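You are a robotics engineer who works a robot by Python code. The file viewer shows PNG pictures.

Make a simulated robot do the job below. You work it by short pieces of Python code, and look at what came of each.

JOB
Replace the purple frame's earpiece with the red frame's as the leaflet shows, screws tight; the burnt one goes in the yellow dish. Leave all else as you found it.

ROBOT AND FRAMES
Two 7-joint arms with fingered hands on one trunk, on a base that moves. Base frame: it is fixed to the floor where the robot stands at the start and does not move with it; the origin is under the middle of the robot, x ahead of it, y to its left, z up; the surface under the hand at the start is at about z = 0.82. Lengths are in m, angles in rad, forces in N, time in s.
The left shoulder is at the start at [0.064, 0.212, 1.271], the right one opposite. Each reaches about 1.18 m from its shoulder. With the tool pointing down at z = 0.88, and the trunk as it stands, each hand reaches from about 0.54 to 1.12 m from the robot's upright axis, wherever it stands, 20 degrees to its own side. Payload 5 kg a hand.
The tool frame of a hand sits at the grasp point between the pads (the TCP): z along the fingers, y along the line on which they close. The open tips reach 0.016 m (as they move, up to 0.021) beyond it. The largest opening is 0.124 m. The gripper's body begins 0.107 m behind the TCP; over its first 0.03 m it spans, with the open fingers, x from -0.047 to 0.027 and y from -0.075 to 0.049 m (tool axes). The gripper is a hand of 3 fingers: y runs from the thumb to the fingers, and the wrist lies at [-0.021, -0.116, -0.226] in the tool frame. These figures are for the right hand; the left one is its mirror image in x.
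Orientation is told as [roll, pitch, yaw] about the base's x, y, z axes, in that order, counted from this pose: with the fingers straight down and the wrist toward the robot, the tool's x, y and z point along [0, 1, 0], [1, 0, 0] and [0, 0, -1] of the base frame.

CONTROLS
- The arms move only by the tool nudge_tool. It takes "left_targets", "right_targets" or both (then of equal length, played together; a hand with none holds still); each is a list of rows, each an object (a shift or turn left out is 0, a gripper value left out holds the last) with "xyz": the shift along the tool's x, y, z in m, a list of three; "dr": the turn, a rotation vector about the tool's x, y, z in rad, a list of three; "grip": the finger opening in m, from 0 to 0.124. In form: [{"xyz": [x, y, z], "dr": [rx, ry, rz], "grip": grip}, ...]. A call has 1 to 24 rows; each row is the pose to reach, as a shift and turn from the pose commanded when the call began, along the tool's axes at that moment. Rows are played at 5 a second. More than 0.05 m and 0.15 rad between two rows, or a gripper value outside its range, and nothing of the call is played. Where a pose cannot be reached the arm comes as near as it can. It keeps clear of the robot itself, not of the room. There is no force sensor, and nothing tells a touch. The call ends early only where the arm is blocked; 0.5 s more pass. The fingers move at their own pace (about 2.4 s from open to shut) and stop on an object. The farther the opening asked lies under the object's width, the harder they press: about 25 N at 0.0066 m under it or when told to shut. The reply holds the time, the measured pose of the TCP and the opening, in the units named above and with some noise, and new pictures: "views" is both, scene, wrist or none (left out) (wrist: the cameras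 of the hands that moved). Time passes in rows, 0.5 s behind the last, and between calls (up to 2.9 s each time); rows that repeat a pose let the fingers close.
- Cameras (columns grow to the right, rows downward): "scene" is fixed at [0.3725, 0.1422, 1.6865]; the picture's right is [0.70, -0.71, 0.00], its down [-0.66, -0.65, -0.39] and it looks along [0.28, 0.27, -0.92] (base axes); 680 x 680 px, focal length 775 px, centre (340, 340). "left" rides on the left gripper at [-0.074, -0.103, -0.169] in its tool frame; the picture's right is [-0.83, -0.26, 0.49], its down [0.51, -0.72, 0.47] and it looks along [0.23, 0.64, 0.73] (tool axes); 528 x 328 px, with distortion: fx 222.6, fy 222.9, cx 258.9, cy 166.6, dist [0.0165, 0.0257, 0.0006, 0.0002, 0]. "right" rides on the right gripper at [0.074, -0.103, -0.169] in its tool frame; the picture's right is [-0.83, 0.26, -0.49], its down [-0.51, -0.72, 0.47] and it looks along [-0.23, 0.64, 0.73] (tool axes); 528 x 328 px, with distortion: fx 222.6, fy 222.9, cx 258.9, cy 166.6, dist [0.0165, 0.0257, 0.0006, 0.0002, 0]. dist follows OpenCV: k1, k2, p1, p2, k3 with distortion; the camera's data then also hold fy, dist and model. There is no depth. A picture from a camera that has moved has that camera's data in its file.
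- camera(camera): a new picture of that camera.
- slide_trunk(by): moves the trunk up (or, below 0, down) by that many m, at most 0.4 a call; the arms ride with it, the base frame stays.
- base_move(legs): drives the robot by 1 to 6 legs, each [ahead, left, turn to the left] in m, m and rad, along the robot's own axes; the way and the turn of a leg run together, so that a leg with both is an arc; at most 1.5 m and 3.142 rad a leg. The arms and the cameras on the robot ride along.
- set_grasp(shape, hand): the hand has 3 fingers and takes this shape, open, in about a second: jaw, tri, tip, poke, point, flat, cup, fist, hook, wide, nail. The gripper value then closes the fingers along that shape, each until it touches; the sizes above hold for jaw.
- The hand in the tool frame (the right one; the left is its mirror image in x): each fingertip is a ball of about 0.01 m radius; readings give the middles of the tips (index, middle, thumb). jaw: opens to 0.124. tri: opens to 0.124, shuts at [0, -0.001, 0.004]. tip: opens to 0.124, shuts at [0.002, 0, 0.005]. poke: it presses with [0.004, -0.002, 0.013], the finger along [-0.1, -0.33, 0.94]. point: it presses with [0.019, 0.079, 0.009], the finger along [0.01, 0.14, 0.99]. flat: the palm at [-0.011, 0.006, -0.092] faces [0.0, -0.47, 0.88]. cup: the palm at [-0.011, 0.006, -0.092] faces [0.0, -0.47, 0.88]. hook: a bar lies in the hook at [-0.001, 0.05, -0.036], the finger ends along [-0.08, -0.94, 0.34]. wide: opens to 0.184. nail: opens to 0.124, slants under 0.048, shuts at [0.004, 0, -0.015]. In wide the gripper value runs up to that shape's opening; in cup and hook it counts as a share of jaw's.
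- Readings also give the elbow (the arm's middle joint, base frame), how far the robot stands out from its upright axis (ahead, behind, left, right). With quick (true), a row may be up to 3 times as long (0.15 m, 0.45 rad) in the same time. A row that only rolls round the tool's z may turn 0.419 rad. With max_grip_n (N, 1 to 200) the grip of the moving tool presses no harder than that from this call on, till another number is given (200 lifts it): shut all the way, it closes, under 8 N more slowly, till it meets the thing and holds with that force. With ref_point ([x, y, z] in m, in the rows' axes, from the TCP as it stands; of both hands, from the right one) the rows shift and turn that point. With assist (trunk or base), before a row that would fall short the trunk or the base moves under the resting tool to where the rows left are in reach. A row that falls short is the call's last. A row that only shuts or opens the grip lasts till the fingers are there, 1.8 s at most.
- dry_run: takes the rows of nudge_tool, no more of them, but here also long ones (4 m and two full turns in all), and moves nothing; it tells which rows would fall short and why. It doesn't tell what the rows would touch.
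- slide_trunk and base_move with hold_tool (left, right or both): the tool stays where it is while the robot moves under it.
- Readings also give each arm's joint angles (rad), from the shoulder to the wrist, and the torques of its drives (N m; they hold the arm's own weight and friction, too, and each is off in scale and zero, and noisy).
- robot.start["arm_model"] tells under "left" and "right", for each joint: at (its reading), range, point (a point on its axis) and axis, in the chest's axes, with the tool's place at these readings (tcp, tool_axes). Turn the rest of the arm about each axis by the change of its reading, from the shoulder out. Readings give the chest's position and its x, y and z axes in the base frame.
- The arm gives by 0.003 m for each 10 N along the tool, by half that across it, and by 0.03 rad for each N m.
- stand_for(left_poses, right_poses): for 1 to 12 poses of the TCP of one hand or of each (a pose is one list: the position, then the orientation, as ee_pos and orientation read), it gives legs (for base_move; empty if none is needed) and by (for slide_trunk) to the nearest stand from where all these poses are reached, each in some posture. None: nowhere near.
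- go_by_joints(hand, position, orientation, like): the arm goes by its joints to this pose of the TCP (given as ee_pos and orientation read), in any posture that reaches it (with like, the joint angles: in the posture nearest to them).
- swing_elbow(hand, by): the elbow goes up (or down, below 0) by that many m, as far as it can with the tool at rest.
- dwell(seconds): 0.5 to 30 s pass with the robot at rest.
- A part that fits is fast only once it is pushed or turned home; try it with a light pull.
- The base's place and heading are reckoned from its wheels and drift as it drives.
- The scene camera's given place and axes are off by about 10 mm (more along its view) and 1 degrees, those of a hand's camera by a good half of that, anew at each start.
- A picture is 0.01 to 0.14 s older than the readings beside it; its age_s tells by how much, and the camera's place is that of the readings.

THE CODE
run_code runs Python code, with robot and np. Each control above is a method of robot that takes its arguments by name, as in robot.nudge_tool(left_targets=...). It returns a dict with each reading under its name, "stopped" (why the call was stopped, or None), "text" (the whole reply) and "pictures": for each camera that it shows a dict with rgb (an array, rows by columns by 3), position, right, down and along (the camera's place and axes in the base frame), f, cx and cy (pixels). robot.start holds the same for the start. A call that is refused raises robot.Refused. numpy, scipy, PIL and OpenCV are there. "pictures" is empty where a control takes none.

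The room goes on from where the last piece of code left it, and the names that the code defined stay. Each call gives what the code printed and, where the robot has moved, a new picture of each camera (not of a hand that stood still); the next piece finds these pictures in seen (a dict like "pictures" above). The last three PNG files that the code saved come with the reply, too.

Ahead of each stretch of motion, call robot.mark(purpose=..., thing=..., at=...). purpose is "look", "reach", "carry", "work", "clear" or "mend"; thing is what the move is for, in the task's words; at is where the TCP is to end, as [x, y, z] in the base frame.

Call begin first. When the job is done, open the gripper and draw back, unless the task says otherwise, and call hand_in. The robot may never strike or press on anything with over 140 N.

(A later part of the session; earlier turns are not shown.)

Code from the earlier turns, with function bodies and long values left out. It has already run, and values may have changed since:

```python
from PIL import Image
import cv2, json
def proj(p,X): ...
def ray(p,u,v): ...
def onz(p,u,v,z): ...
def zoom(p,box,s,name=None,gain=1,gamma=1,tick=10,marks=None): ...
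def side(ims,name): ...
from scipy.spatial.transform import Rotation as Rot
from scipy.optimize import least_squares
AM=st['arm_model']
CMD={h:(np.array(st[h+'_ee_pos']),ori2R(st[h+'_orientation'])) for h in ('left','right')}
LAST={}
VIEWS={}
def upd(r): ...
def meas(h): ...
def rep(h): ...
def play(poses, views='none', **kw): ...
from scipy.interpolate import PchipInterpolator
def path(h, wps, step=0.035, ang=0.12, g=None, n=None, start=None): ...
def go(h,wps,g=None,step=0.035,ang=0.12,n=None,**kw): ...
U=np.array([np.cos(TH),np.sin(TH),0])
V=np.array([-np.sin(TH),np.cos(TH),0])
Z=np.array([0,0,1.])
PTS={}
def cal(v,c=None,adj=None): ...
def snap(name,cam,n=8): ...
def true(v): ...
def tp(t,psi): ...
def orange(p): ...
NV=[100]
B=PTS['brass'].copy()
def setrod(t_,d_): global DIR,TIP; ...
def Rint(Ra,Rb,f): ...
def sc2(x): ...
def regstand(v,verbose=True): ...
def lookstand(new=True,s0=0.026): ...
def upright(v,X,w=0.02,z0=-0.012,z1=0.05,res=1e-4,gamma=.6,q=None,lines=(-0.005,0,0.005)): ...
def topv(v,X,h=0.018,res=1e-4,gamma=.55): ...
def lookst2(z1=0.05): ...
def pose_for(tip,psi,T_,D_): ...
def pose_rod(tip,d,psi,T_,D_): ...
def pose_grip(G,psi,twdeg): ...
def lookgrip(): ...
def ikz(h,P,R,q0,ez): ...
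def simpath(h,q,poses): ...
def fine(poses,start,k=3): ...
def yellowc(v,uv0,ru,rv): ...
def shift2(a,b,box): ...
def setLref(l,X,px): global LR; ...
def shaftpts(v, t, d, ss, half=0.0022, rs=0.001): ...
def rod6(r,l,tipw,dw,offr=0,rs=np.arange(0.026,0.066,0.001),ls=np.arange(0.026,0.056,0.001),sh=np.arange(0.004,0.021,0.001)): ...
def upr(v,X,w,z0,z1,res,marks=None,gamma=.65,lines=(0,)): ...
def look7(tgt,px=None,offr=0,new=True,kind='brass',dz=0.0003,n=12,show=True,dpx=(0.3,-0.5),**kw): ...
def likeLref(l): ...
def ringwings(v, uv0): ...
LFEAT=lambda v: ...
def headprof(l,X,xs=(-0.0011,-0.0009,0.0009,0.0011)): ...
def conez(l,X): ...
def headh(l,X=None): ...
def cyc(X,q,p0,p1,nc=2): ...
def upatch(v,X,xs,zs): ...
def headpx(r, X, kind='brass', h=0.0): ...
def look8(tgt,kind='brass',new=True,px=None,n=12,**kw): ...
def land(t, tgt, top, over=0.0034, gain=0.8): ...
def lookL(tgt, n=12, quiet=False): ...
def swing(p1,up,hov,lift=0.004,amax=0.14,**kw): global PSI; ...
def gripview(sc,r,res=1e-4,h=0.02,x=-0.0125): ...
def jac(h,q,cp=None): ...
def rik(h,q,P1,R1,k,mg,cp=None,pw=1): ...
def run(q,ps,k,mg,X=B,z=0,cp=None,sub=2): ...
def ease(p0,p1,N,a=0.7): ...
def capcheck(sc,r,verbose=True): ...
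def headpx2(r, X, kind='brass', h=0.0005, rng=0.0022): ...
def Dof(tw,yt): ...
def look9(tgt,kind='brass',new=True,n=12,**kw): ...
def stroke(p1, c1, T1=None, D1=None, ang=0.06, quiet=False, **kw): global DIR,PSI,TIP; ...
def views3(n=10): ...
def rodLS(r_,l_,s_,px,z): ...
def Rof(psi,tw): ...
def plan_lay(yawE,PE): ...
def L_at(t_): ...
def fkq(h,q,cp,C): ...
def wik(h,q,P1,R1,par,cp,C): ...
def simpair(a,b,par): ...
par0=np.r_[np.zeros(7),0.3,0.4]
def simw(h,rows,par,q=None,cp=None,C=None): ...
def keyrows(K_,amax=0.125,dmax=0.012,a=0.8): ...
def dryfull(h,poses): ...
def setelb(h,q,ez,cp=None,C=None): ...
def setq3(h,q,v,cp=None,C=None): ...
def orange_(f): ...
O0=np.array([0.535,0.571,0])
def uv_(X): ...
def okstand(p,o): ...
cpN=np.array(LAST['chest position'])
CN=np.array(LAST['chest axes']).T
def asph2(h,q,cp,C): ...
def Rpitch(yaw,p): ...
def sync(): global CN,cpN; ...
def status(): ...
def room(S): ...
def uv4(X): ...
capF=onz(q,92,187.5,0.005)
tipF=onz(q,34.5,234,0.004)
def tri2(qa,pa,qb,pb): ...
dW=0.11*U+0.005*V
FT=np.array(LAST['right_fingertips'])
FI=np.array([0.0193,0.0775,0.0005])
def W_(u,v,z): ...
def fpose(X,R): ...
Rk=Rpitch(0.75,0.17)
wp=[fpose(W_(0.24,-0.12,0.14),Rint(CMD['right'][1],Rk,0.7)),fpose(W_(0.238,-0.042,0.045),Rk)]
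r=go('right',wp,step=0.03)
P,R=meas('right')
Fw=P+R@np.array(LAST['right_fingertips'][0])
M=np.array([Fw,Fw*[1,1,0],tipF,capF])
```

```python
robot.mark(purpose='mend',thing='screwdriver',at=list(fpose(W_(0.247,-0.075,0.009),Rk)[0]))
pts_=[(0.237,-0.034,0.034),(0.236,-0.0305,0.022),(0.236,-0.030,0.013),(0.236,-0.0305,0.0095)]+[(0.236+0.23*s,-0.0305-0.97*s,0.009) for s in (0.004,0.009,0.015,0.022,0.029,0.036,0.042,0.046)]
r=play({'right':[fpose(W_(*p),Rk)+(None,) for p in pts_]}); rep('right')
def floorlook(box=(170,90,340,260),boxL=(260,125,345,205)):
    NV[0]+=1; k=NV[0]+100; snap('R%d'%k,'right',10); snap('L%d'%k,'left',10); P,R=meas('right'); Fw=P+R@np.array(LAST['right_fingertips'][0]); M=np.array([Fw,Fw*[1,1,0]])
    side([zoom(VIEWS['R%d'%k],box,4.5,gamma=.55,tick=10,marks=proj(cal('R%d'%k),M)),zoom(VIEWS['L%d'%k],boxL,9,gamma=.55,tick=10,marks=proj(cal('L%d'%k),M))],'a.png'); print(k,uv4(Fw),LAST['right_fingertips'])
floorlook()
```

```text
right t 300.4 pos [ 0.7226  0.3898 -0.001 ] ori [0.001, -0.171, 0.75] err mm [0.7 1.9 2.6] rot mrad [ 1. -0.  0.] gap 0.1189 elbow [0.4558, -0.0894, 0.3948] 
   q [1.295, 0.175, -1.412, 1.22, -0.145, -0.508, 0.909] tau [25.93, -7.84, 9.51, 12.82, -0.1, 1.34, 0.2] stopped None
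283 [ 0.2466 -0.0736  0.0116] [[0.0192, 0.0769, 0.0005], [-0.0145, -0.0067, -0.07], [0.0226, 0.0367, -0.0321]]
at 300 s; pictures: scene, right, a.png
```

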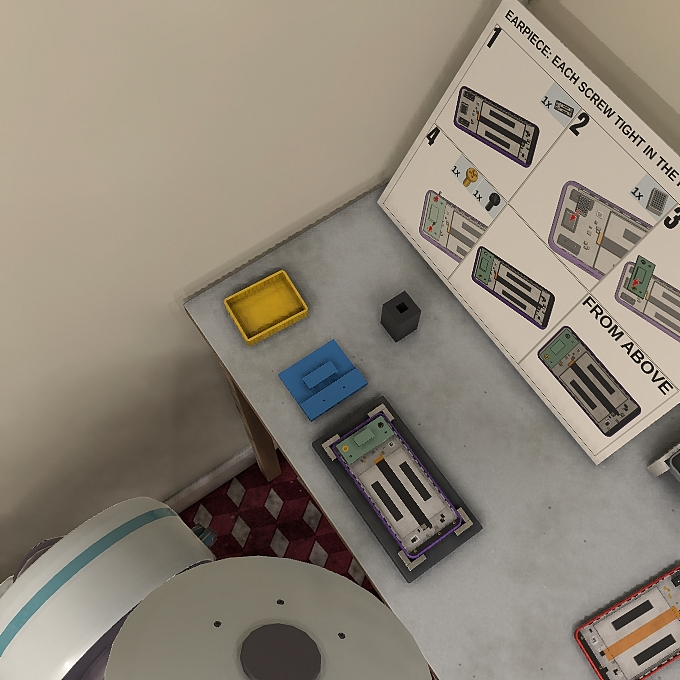

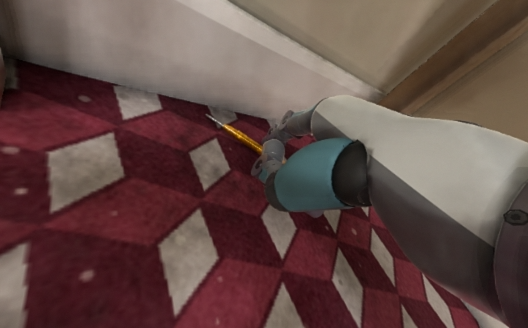

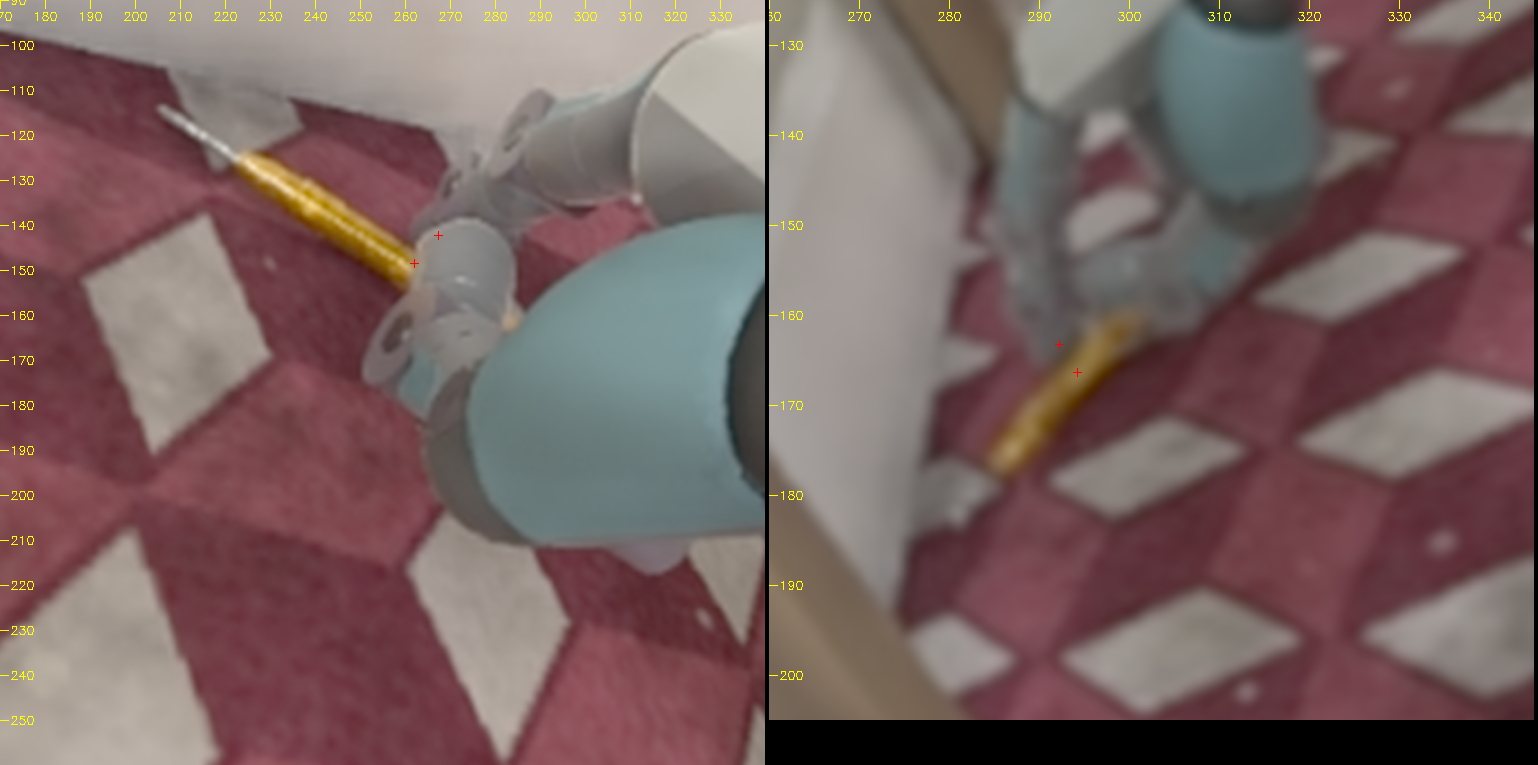

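```python
q=cal('R283'); tipF=onz(q,205.3,113.6,0.004); a_=onz(q,258,149.2,0.0045); dF=(tipF-a_)/np.linalg.norm(tipF-a_); capF=tipF-0.113*dF
print('tip',uv4(tipF),'cap',uv4(capF),'grip',uv4(tipF-0.098*dF),'dir az',np.degrees(np.arctan2(dF[1],dF[0])),proj(q,capF),proj(cal('L283'),np.array([tipF,capF])))
for px in ((170,96),(208,105),(266,119)): print('skirt',uv4(onz(q,*px,0)))
print('stereo cone end',uv4(tri2(q,(222.5,125),cal('L283'),(285.6,177.6))))
```

```text
tip [ 0.1807 -0.0343  0.004 ] cap [ 0.2672 -0.1071  0.0048] grip [ 0.2557 -0.0974  0.0047] dir az 129.8928720329081 [287.4171 169.0564] [[280.2715 183.2075]
 [303.7076 156.7653]]
skirt [ 0.1483 -0.0125  0.    ]
skirt [ 0.1917 -0.0133  0.    ]
skirt [ 0.2822 -0.0161  0.    ]
stereo cone end [ 0.1962 -0.0501  0.0052]
at 300 s; pictures: none, as the robot has not moved
```

```python
robot.mark(purpose='mend',thing='screwdriver',at=list(tipF-0.098*dF+[0,0,0.03]))
P0,R0_=CMD['right']; yawF=np.arctan2(dF[1],dF[0])-np.pi/2; Rf=Rpitch(yawF,0); GF=tipF-0.098*dF
r=go('right',[(P0+[0,0,0.02]+0.002*V,R0_),(np.r_[(GF-0.03*V)[:2],0.065],Rf)],step=0.02)
r=upd(robot.set_grasp(shape='nail',hand='right')); print(LAST['right_fingertips'],LAST['right_finger_gap'])
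Pg_=GF-Rf@np.array([0.004,0,0]); Pg_[2]=0.03
P0,R0_=CMD['right']; rows=[(P0+(Pg_-P0)*f,Rf,0.021) for f in (0.03,0.08,0.15,0.25,0.37,0.5,0.65,0.8,0.93,1.0)]
r=play({'right':rows},max_grip_n=6); rep('right'); floorlook()
```

```text
right t 302.0 pos [0.7646 0.4005 0.0656] ori [0.006, 0.0, 0.697] err mm [-0.  -0.5  0.6] rot mrad [5. 4. 1.] gap 0.1189 elbow [0.5316, -0.0757, 0.4405] 
   q [1.484, 0.145, -1.485, 1.286, 0.236, -0.763, 0.789] tau [30.34, -8.95, 12.78, 10.48, -0.36, 1.33, 0.32] stopped None
[[0.0006, 0.0661, 0.0045], [-0.0125, -0.0048, -0.0564], [0.003, -0.0623, 0.0044]] 0.1139
right t 305.5 pos [0.7728 0.4285 0.032 ] ori [0.005, -0.002, 0.697] err mm [0.4 1.  2. ] rot mrad [5. 2. 1.] gap 0.0217 elbow [0.5232, -0.0315, 0.4354] 
   q [1.466, 0.047, -1.482, 1.107, 0.223, -0.679, 0.771] tau [32.05, -10.1, 12.26, 9.91, -0.18, 1.13, 0.27] stopped None
284 [ 0.2669 -0.0809  0.0465] [[0.0056, 0.0189, -0.0144], [-0.0137, -0.0042, -0.0588], [0.0029, -0.0235, -0.0167]]
at 305 s; pictures: scene, right, a.png
```

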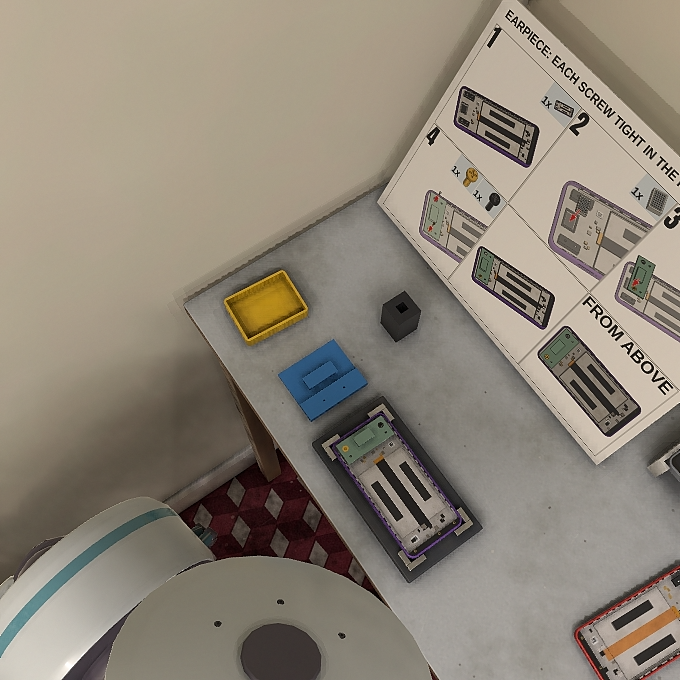

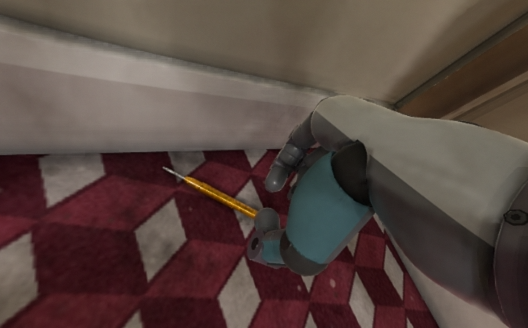

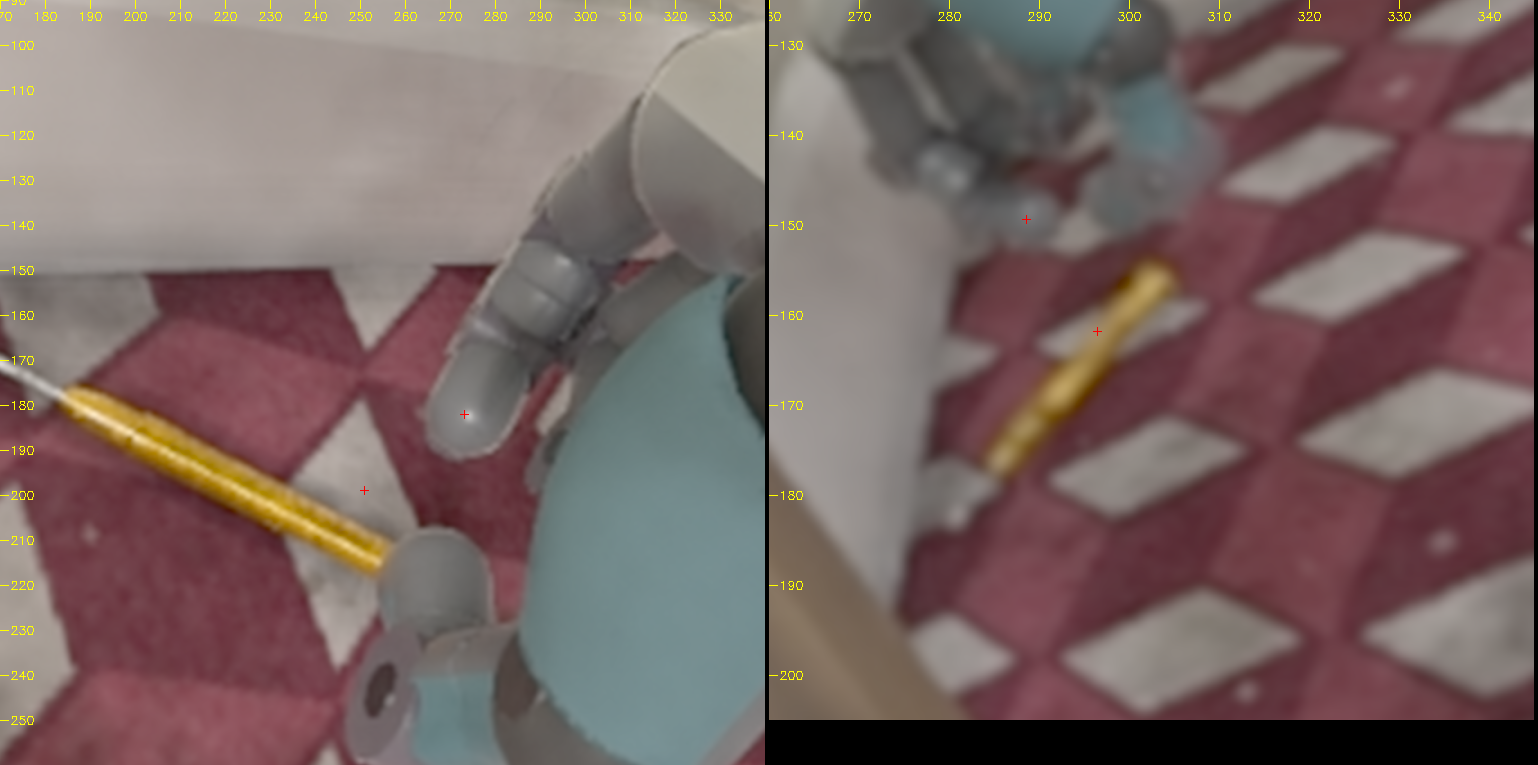

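```python
q=cal('R284'); P,R=meas('right')
Image.fromarray(zoom(VIEWS['R284'],(155,155,285,235),10,gamma=.6,tick=10)).save('a.png')
for nme,px in (('tip',(163,166.8)),('cone end',(183.5,177.7)),('hex',(202,186.6)),('axis',(252,213.3))):
    X=onz(q,*px,0.0045); print(nme,np.round(R.T@(X-P)*1e3,1),uv4(X))
print('stereo cone end',uv4(tri2(q,(183.5,177.7),cal('L284'),(285.3,177.8))),uv4(tri2(q,(183.5,177.7),cal('R283'),(222,124.7))),uv4(tri2(q,(163,166.8),cal('R283'),(205.3,113.6))))
X=onz(cal('L284'),303.3,155.5,0.005); print('cap by left',np.round(R.T@(X-P)*1e3,1))
```

```text
tip [101.8  -1.   28. ] [ 0.1803 -0.0341  0.0045]
cone end [80.5 -0.9 27.9] [ 0.1968 -0.0477  0.0045]
hex [60.6  0.3 27.8] [ 0.2127 -0.0596  0.0045]
axis [ 0.5  0.9 27.5] [ 0.2591 -0.0978  0.0045]
stereo cone end [ 0.197  -0.0482  0.0039] [ 0.197  -0.0476  0.0042] [ 0.1807 -0.0339  0.0038]
cap by left [-17.2   4.8  26.9]
at 305 s; pictures: a.png
```

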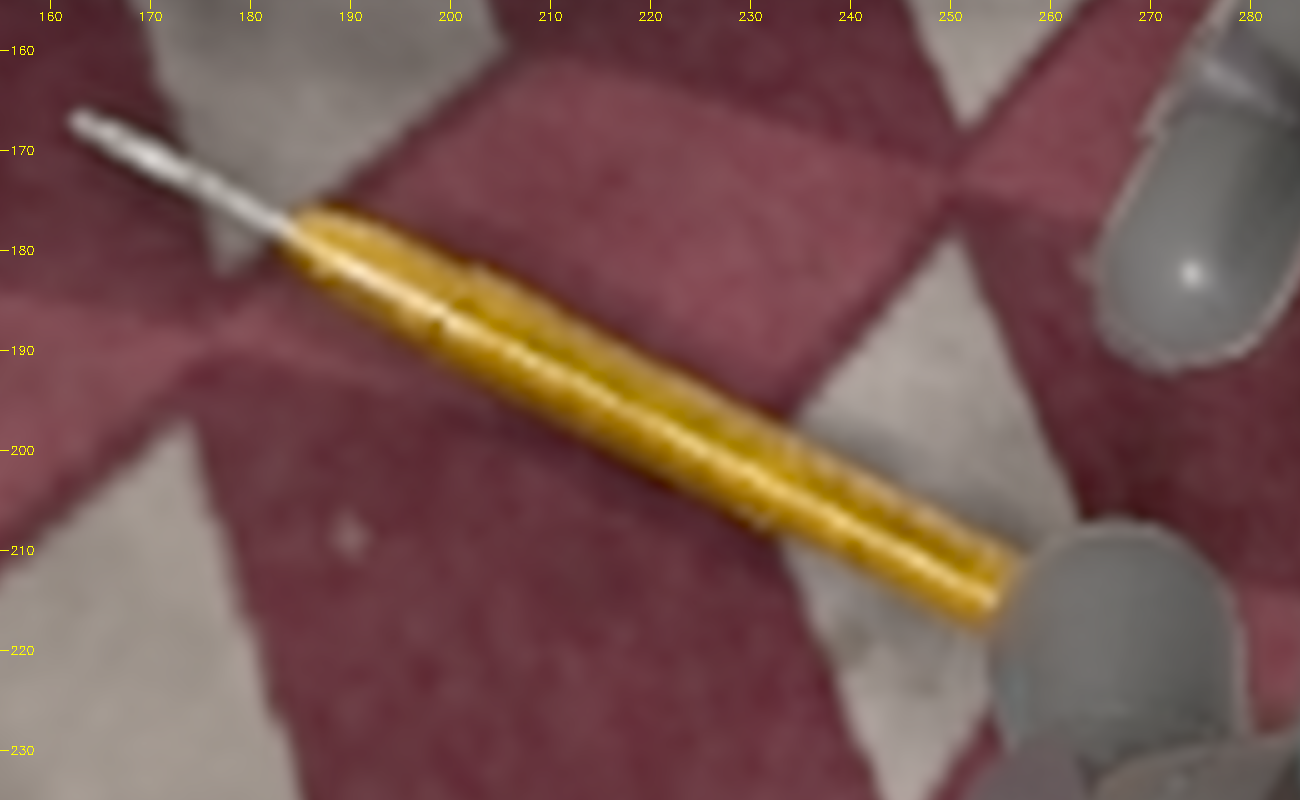

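```python
P0,R0_=CMD['right']; Rf=Rpitch(yawF+0.018,0); Pg_=P+R@np.array([0,0.003,0]); Pg_[:2]-=(P-P0)[:2]*0.5
robot.mark(purpose='mend',thing='screwdriver',at=[Pg_[0],Pg_[1],-0.005])
rows=[(np.r_[Pg_[:2],z],Rf,0.021) for z in (0.021,0.011,0.003,-0.003,-0.007)]
r=play({'right':rows}); rep('right'); floorlook(box=(150,120,320,280))
```

```text
right t 306.8 pos [ 0.7766  0.4297 -0.0055] ori [0.005, -0.001, 0.712] err mm [ 1.7 -0.2  1.5] rot mrad [ 4.  3. -2.] gap 0.0216 elbow [0.5205, -0.0022, 0.4344] 
   q [1.456, -0.005, -1.503, 0.958, 0.23, -0.574, 0.757] tau [28.81, -12.98, 9.01, 8.76, -0.02, 1.22, 0.39] stopped None
285 [ 0.2717 -0.0796  0.0096] [[0.004, 0.0194, -0.0151], [-0.0133, -0.0038, -0.0577], [0.0028, -0.0218, -0.0167]]
at 307 s; pictures: scene, right, a.png
```

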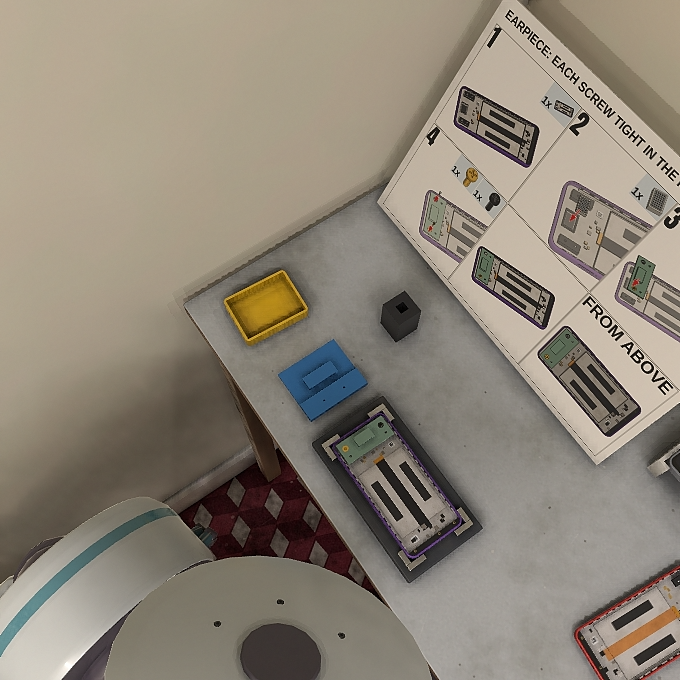

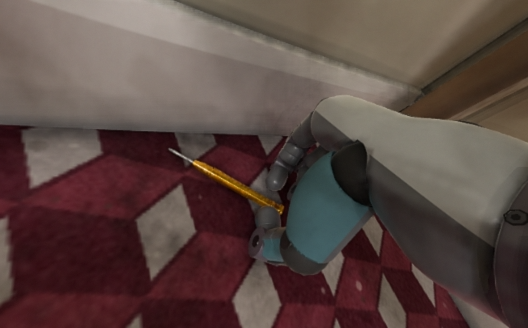

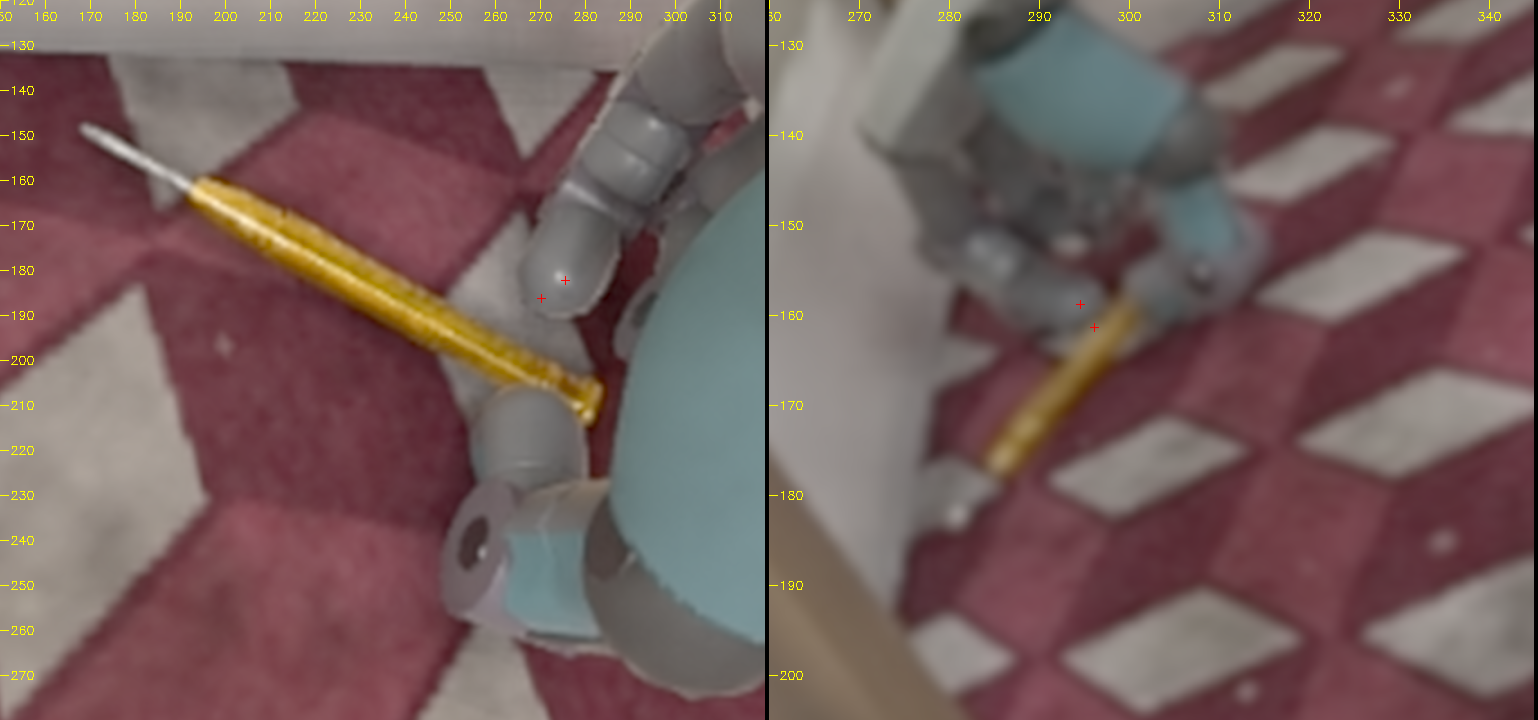

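```python
robot.mark(purpose='mend',thing='screwdriver',at=list(CMD['right'][0]+[0,0,0.04]))
P0,R0_=CMD['right']
r=play({'right':[(P0,R0_,0.0)]},max_grip_n=6); print(LAST['t'],LAST['right_finger_gap'],LAST['right_fingertips'])
if LAST['right_finger_gap']>0.005: r=play({'right':[(P0,R0_,0.0)]*3}); print(LAST['t'],LAST['right_finger_gap'],LAST['right_fingertips'])
if LAST['right_finger_gap']<0.006:
    r=play({'right':[(P0+[0,0,z]-0.25*z*V,R0_,0.0) for z in (0.004,0.010,0.018,0.026,0.034)]}); rep('right')
floorlook(box=(150,120,320,280))
```

```text
308.5 0.0041 [[0.0056, 0.0111, -0.0149], [-0.0125, -0.0048, -0.0629], [0.003, -0.0124, -0.0171]]
right t 310.2 pos [0.7757 0.4218 0.0279] ori [0.003, -0.001, 0.712] err mm [2.3 0.2 0.9] rot mrad [ 3.  1. -2.] gap 0.0023 elbow [0.5304, -0.0317, 0.4415] 
   q [1.48, 0.054, -1.508, 1.096, 0.243, -0.654, 0.771] tau [32.27, -10.82, 11.85, 9.38, -0.21, 1.37, 0.29] stopped None
286 [ 0.2647 -0.0933  0.0417] [[0.0061, 0.0102, -0.0138], [-0.0129, -0.0033, -0.0717], [0.003, -0.0124, -0.0171]]
at 310 s; pictures: scene, right, a.png
```

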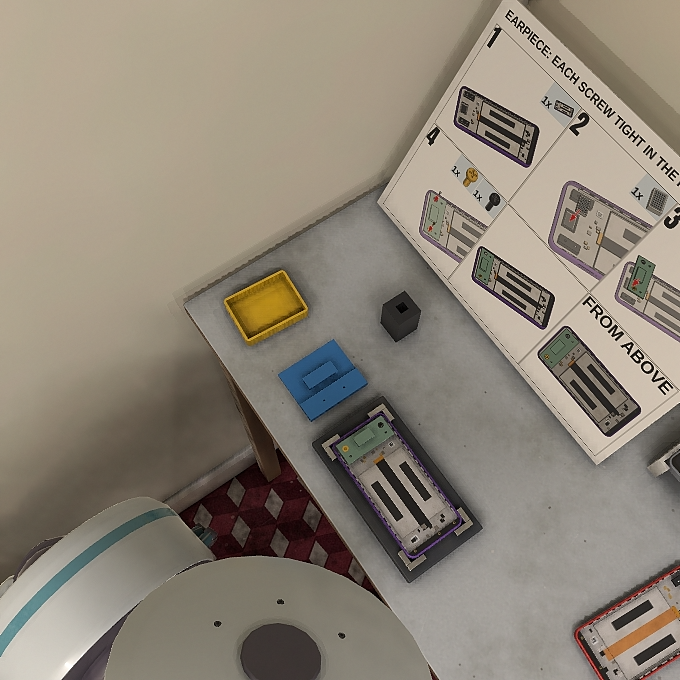

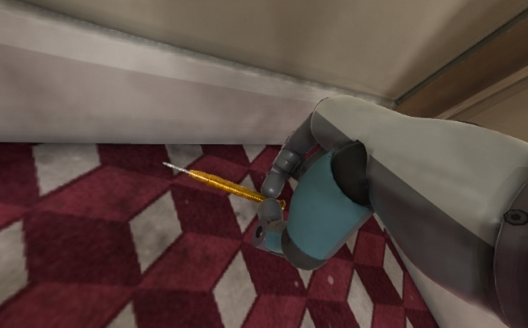

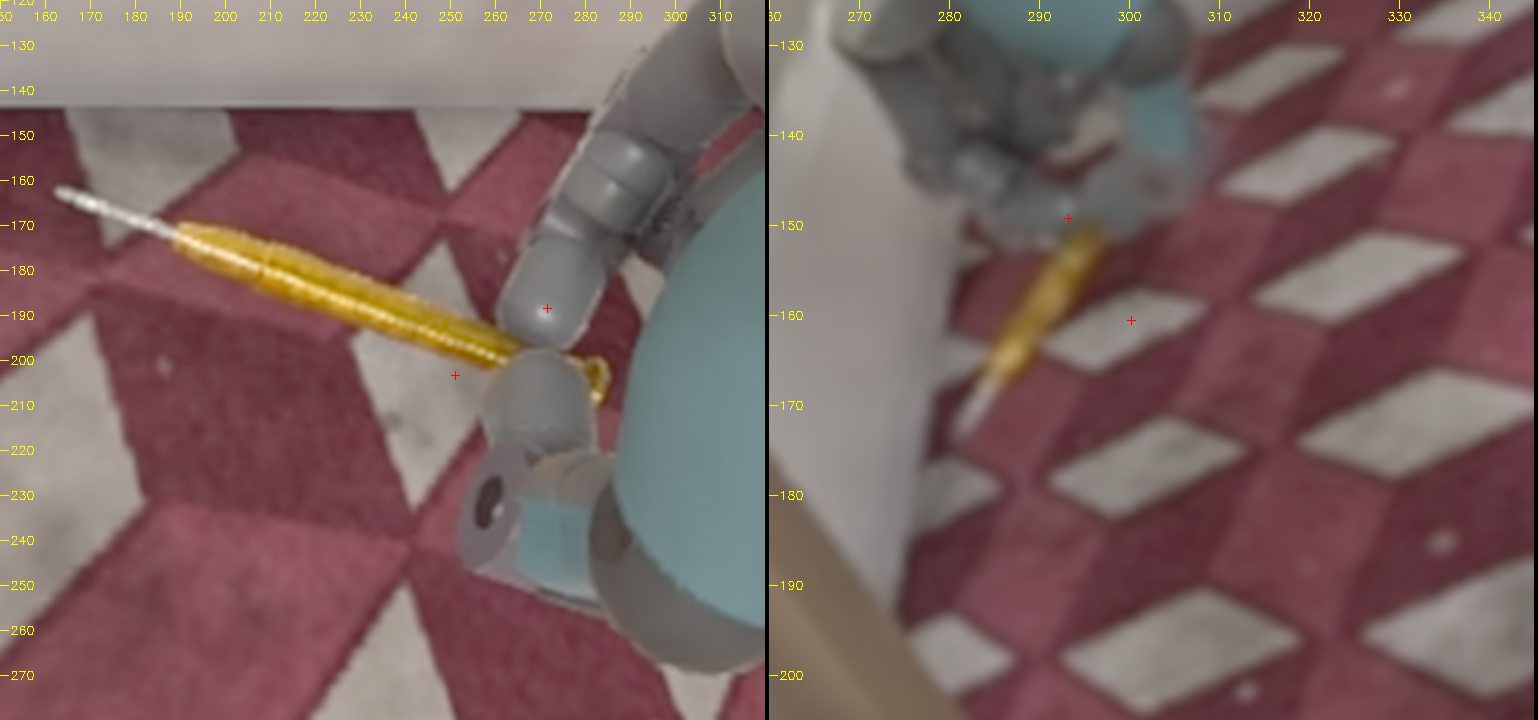

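```python
q=cal('R286'); ql=cal('L286'); P,R=meas('right')
a_=tri2(q,(162.3,162.3),ql,(280.6,174.2)); b_=tri2(q,(188.3,172.3),ql,(284.2,167.8)); print(np.round(R.T@(a_-P)*1e3,1),np.round(R.T@(b_-P)*1e3,1),uv4(a_))
# the cap and the tip are 0.118 apart along their rays
def toolray(v,px):
    q=cal(v); P,R=true(v); d_=R.T@ray(q,*px); return R.T@(q['position']-P),d_/np.linalg.norm(d_)
o_,d1=toolray('R286',(162.3,162.3)); _,d2=toolray('R286',(283.8,205)); 
for zc in (-0.014,-0.011,-0.008):
    c_=o_+d2*(zc-o_[2])/d2[2]; bb=d1@(o_-c_); disc=bb*bb-((o_-c_)@(o_-c_)-0.117**2); t_=o_+d1*(-bb+np.sqrt(disc)); print('cap',np.round(c_*1e3,1),'tip',np.round(t_*1e3,1))
o_,d1=toolray('R285',(167.5,147.8)); _,d2=toolray('R285',(283,209.5)); print('flat',np.round((o_+d1*(-0.0095-o_[2])/d1[2])*1e3,1),np.round((o_+d2*(-0.0105-o_[2])/d2[2])*1e3,1))
side([zoom(VIEWS[v],(155,135,300,235),5,gamma=.55) for v in ('R286','R230')],'a.png')
```

```text
[101.8 -15.4  -2.8] [ 80.5 -13.9  -6.7] [ 0.1743 -0.0526  0.031 ]
cap [-11.7   1.5 -14. ] tip [102.6  -7.8   9.4]
cap [-13.3   3.7 -11. ] tip [101.8 -11.2   3.5]
code242:8: RuntimeWarning: invalid value encountered in sqrt
  c_=o_+d2*(zc-o_[2])/d2[2]; bb=d1@(o_-c_); disc=bb*bb-((o_-c_)@(o_-c_)-0.117**2); t_=o_+d1*(-bb+np.sqrt(disc)); print('cap',np.round(c_*1e3,1),'tip',np.round(t_*1e3,1))
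cap [-15.    5.8  -8. ] tip [nan nan nan]
flat [103.6  -4.5  -9.5] [-13.8  -1.  -10.5]
at 310 s; pictures: a.png
```

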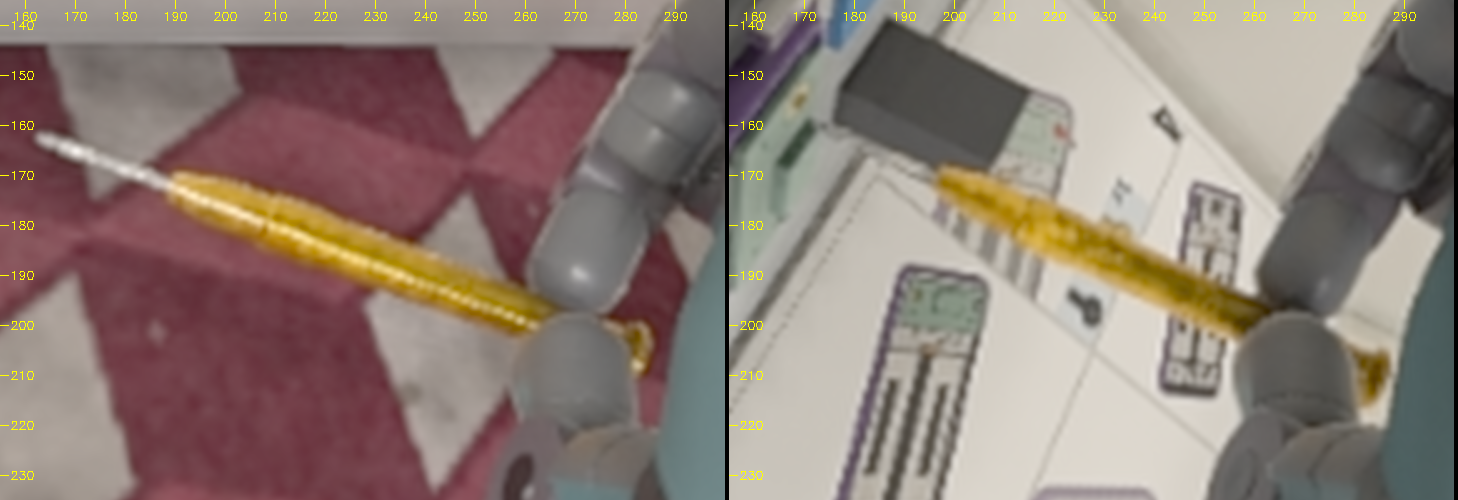

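```python
def chest(z,bx=0,by=0,hd=0):
    zs=[0.836,1.118,1.28,1.381]; x=float(PchipInterpolator(zs,[0.155,0.077,0.0456,-0.016])(z)); p=float(PchipInterpolator(zs,[0.83,0.61,0.425,0.12])(z)); Rz=Rot.from_euler('z',hd).as_matrix()
    return np.array([bx,by,0])+Rz@np.array([x,0,z]),Rz@Rot.from_euler('y',p).as_matrix()
def solve_elb(h,P,R,ez,cp,C,q0):
    rg=np.array(AM[h]['range'])
    def f(x):
        p,r,pts,_=fkq(h,x,cp,C); return np.r_[(p-P)*10,cv2.Rodrigues(r@R.T)[0].ravel()*3,(pts[3][2]-ez)*10,0.002*(x-q0)]
    return least_squares(f,q0,bounds=(rg[:,0],rg[:,1])).x
setrod([0.101,-0.009,0.004],Dof(8,-5)); qs0=np.array([1.41,0.02,-1.77,1.99,-0.42,-1.57,0.15])
def cyc2(X,p0,p1,ez,cp,C,n=1,par=par0):
    q=solve_elb('right',*tp(X,p0)[:2],ez,cp,C,qs0); out=[]
    for i in range(n):
        o1=simw('right',[tp(X,p) for p in np.linspace(p0,p1,29)[1:]],par,q,cp,C); o2=simw('right',[tp(X+[0,0,0.004],p) for p in np.linspace(p1,p0,19)[1:]],par,o1[-1,:7],cp,C); q=o2[-1,:7]
        out.append((o1,o2))
    return out
for zc,bx,by in ((1.28,0,0),(1.22,0,0),(1.28,-0.06,0.04),(1.22,-0.06,0.04),(1.33,-0.06,0.04)):
    cp,C=chest(zc,bx,by)
    for ez in (0.93,0.96,0.99,1.02):
        (o1,o2),=cyc2(B,1.25,3.28,ez,cp,C); mn=np.min([room(asph2('right',x[:7],cp,C)) for x in o1[::3]],0)
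        print(zc,bx,by,ez,'max step %.2f'%np.abs(np.diff(o1[:,:7],axis=0)).max(),'elbow %.2f..%.2f'%(o1[:,7].min(),o1[:,7].max()),'end q5,6,7',np.round(o1[-1,4:7],2),'back %.3f'%o2[-1,7],'counter, bench',mn[1:3])
```

```text
1.28 0 0 0.93 max step 0.12 elbow 0.94..1.04 end q5,6,7 [-0.52  1.3   0.07] back 0.959 counter, bench [0.042 0.027]
1.28 0 0 0.96 max step 0.14 elbow 0.97..1.06 end q5,6,7 [-0.62  1.34  0.13] back 1.001 counter, bench [0.018 0.039]
1.28 0 0 0.99 max step 0.19 elbow 0.96..1.09 end q5,6,7 [-0.71  1.38  0.19] back 1.039 counter, bench [-0.009  0.039]
1.28 0 0 1.02 max step 0.32 elbow 0.94..1.12 end q5,6,7 [-0.78  1.42  0.23] back 1.050 counter, bench [-0.029  0.031]
1.22 0 0 0.93 max step 0.12 elbow 0.94..1.04 end q5,6,7 [-0.43  1.22  0.11] back 0.960 counter, bench [0.037 0.026]
1.22 0 0 0.96 max step 0.13 elbow 0.97..1.06 end q5,6,7 [-0.52  1.25  0.17] back 1.000 counter, bench [0.016 0.039]
1.22 0 0 0.99 max step 0.15 elbow 0.96..1.08 end q5,6,7 [-0.6   1.28  0.22] back 1.036 counter, bench [-0.005  0.039]
1.22 0 0 1.02 max step 0.20 elbow 0.94..1.11 end q5,6,7 [-0.68  1.32  0.28] back 1.071 counter, bench [-0.025  0.027]
1.28 -0.06 0.04 0.93 max step 0.11 elbow 0.94..1.07 end q5,6,7 [-0.46  1.44  0.01] back 0.952 counter, bench [0.035 0.038]
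1.28 -0.06 0.04 0.96 max step 0.13 elbow 0.97..1.05 end q5,6,7 [-0.56  1.47  0.07] back 0.996 counter, bench [0.034 0.039]
1.28 -0.06 0.04 0.99 max step 0.16 elbow 0.98..1.07 end q5,6,7 [-0.65  1.5   0.12] back 1.036 counter, bench [0.01  0.039]
1.28 -0.06 0.04 1.02 max step 0.21 elbow 0.95..1.10 end q5,6,7 [-0.73  1.54  0.16] back 1.066 counter, bench [-0.01   0.039]
1.22 -0.06 0.04 0.93 max step 0.12 elbow 0.94..1.04 end q5,6,7 [-0.38  1.36  0.06] back 0.954 counter, bench [0.039 0.027]
1.22 -0.06 0.04 0.96 max step 0.13 elbow 0.97..1.05 end q5,6,7 [-0.46  1.38  0.11] back 0.997 counter, bench [0.026 0.039]
1.22 -0.06 0.04 0.99 max step 0.14 elbow 0.98..1.07 end q5,6,7 [-0.54  1.41  0.17] back 1.037 counter, bench [0.004 0.039]
1.22 -0.06 0.04 1.02 max step 0.17 elbow 0.95..1.10 end q5,6,7 [-0.62  1.44  0.21] back 1.074 counter, bench [-0.018  0.039]
1.33 -0.06 0.04 0.93 max step 0.11 elbow 0.94..1.10 end q5,6,7 [-0.49  1.53 -0.07] back 0.942 counter, bench [0.024 0.039]
1.33 -0.06 0.04 0.96 max step 0.12 elbow 0.97..1.08 end q5,6,7 [-0.6   1.57 -0.02] back 0.988 counter, bench [0.048 0.039]
1.33 -0.06 0.04 0.99 max step 0.16 elbow 1.00..1.07 end q5,6,7 [-0.71  1.6   0.03] back 1.030 counter, bench [0.024 0.039]
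1.33 -0.06 0.04 1.02 max step 0.24 elbow 0.97..1.09 end q5,6,7 [-0.8   1.64  0.07] back 1.054 counter, bench [0.001 0.039]
at 310 s; pictures: none, as the robot has not moved
```

```python
robot.mark(purpose='mend',thing='screwdriver',at=[0.60,0.27,0.52])
Pn=np.array([0.71,0.265,0.24]); Rn=Rpitch(0.0,0.55); P0,R0_=CMD['right']
rowsR=path('right',[(P0+[-0.005,-0.04,0.05],Rint(R0_,Rn,0.15)),(Pn,Rn)],step=0.03); o=simw('right',rowsR,par0)
mn=np.min([room(asph2('right',q_[:7],cpN,CN)) for q_ in o],0); txt=dryfull('right',rowsR)['text'].split('\n')[0]; print(len(rowsR),mn,np.round(o[-1],2),txt)
def tippx(name):
    snap(name,'right',4); f=VIEWS[name]; o=orange(f); m=np.zeros_like(o,bool); m[130:230,170:258]=True; vv,uu=np.nonzero((o>0.5)&m)
    if len(uu)<50: print('NO DRIVER'); return None
    c=np.polyfit(uu,vv,1); print('driver line: v at u=200 %.1f, at u=250 %.1f, cone end u %.0f, n %d'%(np.polyval(c,200),np.polyval(c,250),np.percentile(uu,1),len(uu)),'gap',LAST['right_finger_gap']); return c
tippx('Rt0')
if mn.min()>0.025 and 'every' in txt:
    r=play({'right':rowsR}); c=tippx('Rt1')
    if c is not None and not r['stopped']:
        bx,by,hd=LAST['robot x, y, heading']; r=upd(robot.base_move(legs=[[float(-0.05-bx),float(0.18-by),0]])); c=tippx('Rt1')
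    sync(); status()
```

```text
11 [0.043 0.106 0.048 0.073 0.042] [ 1.09  0.36 -1.28  1.91 -0.82 -1.35  1.42  0.38  0.  ] every row is in reach
driver line: v at u=200 175.8, at u=250 194.1, cone end u 191, n 785 gap 0.0023
driver line: v at u=200 175.6, at u=250 194.1, cone end u 191, n 688 gap 0.0025
driver line: v at u=200 175.9, at u=250 194.1, cone end u 191, n 666 gap 0.0025
t 314.2 base [-0.0473, 0.1826, 0.007] out [0.68, 0.344, 0.399, 0.427] chest [0.1108, 0.1843, 0.8361] pitch 0.83 travel [-0.015, 0.548] None
  left [0.226, 0.4801, 0.1725] [-0.007, -0.496, 0.01] q [-0.374, 0.152, 0.143, 2.082, 0.005, 0.257, 0.211] el [-0.3043, 0.4737, 0.6218] [0.076 0.641 0.3   0.262 0.159]
  right [0.5971, 0.2822, 0.2427] [0.0, -0.552, 0.002] q [1.086, 0.361, -1.276, 1.909, -0.826, -1.344, 1.41] el [0.2543, -0.1657, 0.3797] [0.197 0.102 0.197 0.149 0.225]
at 314 s; pictures: scene, right, left
```

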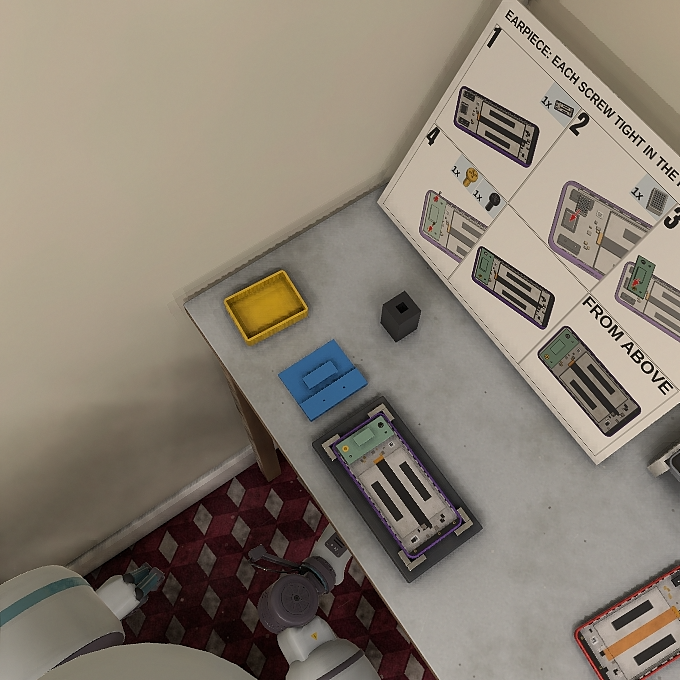

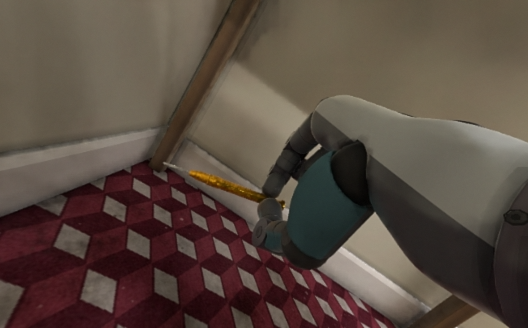

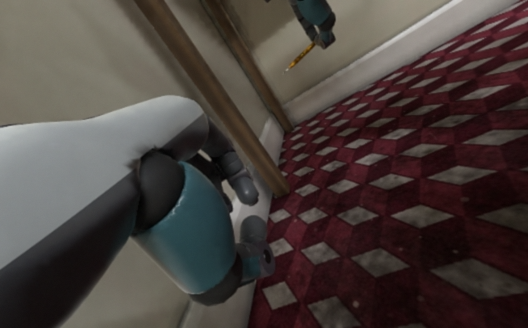

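```python
r=upd(robot.slide_trunk(by=0.26)); sync(); status(); c=tippx('Rt1')
Pn=np.array([0.36,0.27,0.66]); Rn=Rof(0.25,78); P0,R0_=CMD['right']
rowsR=path('right',[(np.array([0.41,0.28,0.55]),Rint(R0_,Rn,0.5)),(Pn,Rn)],step=0.035); o=simw('right',rowsR,par0)
mn=np.min([room(asph2('right',q_[:7],cpN,CN)) for q_ in o],0); txt=dryfull('right',rowsR)['text'].split('\n')[0]; print(len(rowsR),mn,np.round(o[-1],2),txt)
if c is not None and mn.min()>0.03 and 'every' in txt and not r['stopped']:
    robot.mark(purpose='mend',thing='screwdriver',at=[0.36,0.27,0.85])
    r=play({'right':rowsR})
    if not r['stopped']: r=upd(robot.slide_trunk(by=round(float(1.28-LAST['chest position'][2]),3)))
    sync(); status(); tippx('Rt1')
```

```text
t 317.9 base [-0.0478, 0.1826, 0.007] out [0.68, 0.382, 0.399, 0.421] chest [0.0377, 0.1836, 1.0973] pitch 0.63 travel [-0.275, 0.288] None
  left [0.2247, 0.4803, 0.4331] [-0.009, -0.498, 0.009] q [-0.449, 0.185, 0.126, 2.098, 0.07, 0.113, 0.161] el [-0.3445, 0.4848, 0.8342] [0.076 0.647 0.356 0.269 0.419]
  right [0.5977, 0.2806, 0.501] [-0.003, -0.549, 0.002] q [1.016, 0.349, -1.286, 1.805, -0.714, -1.302, 1.452] el [0.2367, -0.1584, 0.6633] [0.198 0.105 0.088 0.142 0.485]
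driver line: v at u=200 176.5, at u=250 194.4, cone end u 190, n 692 gap 0.0025
11 [0.202 0.081 0.071 0.149 0.486] [ 0.9   0.21 -1.21  2.4  -0.35 -2.01  0.72  0.63  0.03] every row is in reach
t 323.4 base [-0.0471, 0.1825, 0.008] out [0.464, 0.397, 0.399, 0.287] chest [0.0016, 0.184, 1.2727] pitch 0.44 travel [-0.457, 0.106] None
  left [0.2253, 0.4811, 0.615] [-0.009, -0.497, 0.009] q [-0.585, 0.195, 0.12, 2.107, 0.094, 0.04, 0.141] el [-0.3611, 0.4934, 0.9873] [0.076 0.692 0.27  0.276 0.6  ]
  right [0.3584, 0.2708, 0.8407] [-0.211, -0.01, 0.252] q [0.325, -0.051, -0.873, 2.363, -0.628, -1.775, 0.211] el [-0.0083, 0.0224, 0.7911] [0.236 0.241 0.087 0.203 0.703]
driver line: v at u=200 176.3, at u=250 194.3, cone end u 190, n 716 gap 0.0025
at 323 s; pictures: scene, right, left
```

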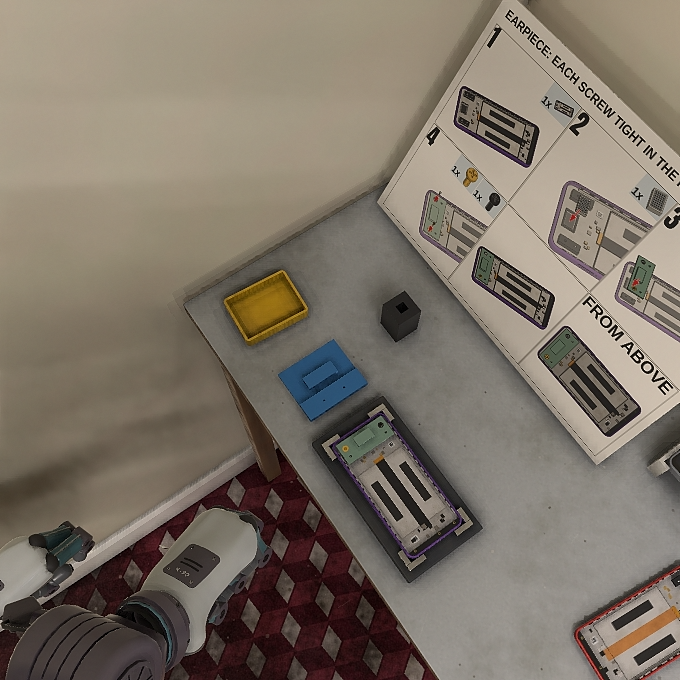

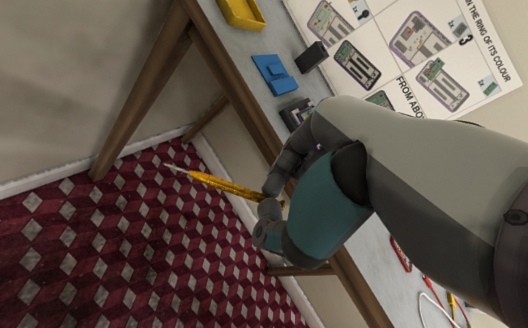

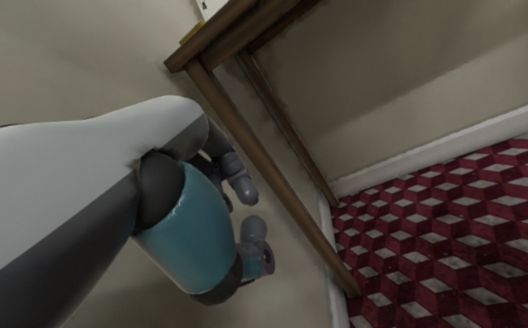

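```python
robot.mark(purpose='mend',thing='screwdriver',at=[0.35,0.115,0.84])
bx,by,hd=LAST['robot x, y, heading']; r=upd(robot.base_move(legs=[[float(-0.055-bx),float(0.027-by),0]])); sync(); status(); tippx('Rt1')
print({k:np.round(v,4).tolist() for k,v in PTS.items()})
```

```text
t 325.6 base [-0.053, 0.0302, 0.008] out [0.465, 0.397, 0.399, 0.286] chest [-0.0045, 0.031, 1.2729] pitch 0.44 travel [-0.457, 0.106] None
  left [0.2168, 0.3279, 0.6133] [-0.009, -0.498, 0.01] q [-0.585, 0.195, 0.12, 2.107, 0.094, 0.042, 0.141] el [-0.3698, 0.336, 0.988] [0.228 0.54  0.251 0.312 0.6  ]
  right [0.3511, 0.1175, 0.8412] [-0.214, -0.004, 0.255] q [0.328, -0.052, -0.871, 2.363, -0.627, -1.784, 0.206] el [-0.0119, -0.1317, 0.7869] [0.389 0.09  0.07  0.327 0.703]
driver line: v at u=200 176.4, at u=250 194.4, cone end u 190, n 714 gap 0.0025
{'brass': [0.5337, 0.2931, 0.8417], 'black': [0.5809, 0.2841, 0.8417], 'pinb': [0.5318, 0.2832, 0.8416], 'pink': [0.579, 0.2742, 0.8416], 'hole1': [0.5604, 0.3534, 0.828], 'hole2': [0.5879, 0.3482, 0.828], 'sp1': [0.6184, 0.2567, 0.8201], 'sp2': [0.7018, 0.2276, 0.8199], 'sp3': [0.6359, 0.2024, 0.82], 'sp4': [0.5261, 0.3874, 0.8201], 'sp5': [0.6252, 0.3686, 0.8201], 'sp6': [0.5452, 0.4244, 0.8202], 'strB': [0.5618, 0.2144, 0.84], 'drvtop': [0.6929, 0.3578, 0.9374]}
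at 326 s; pictures: scene, right, left
```

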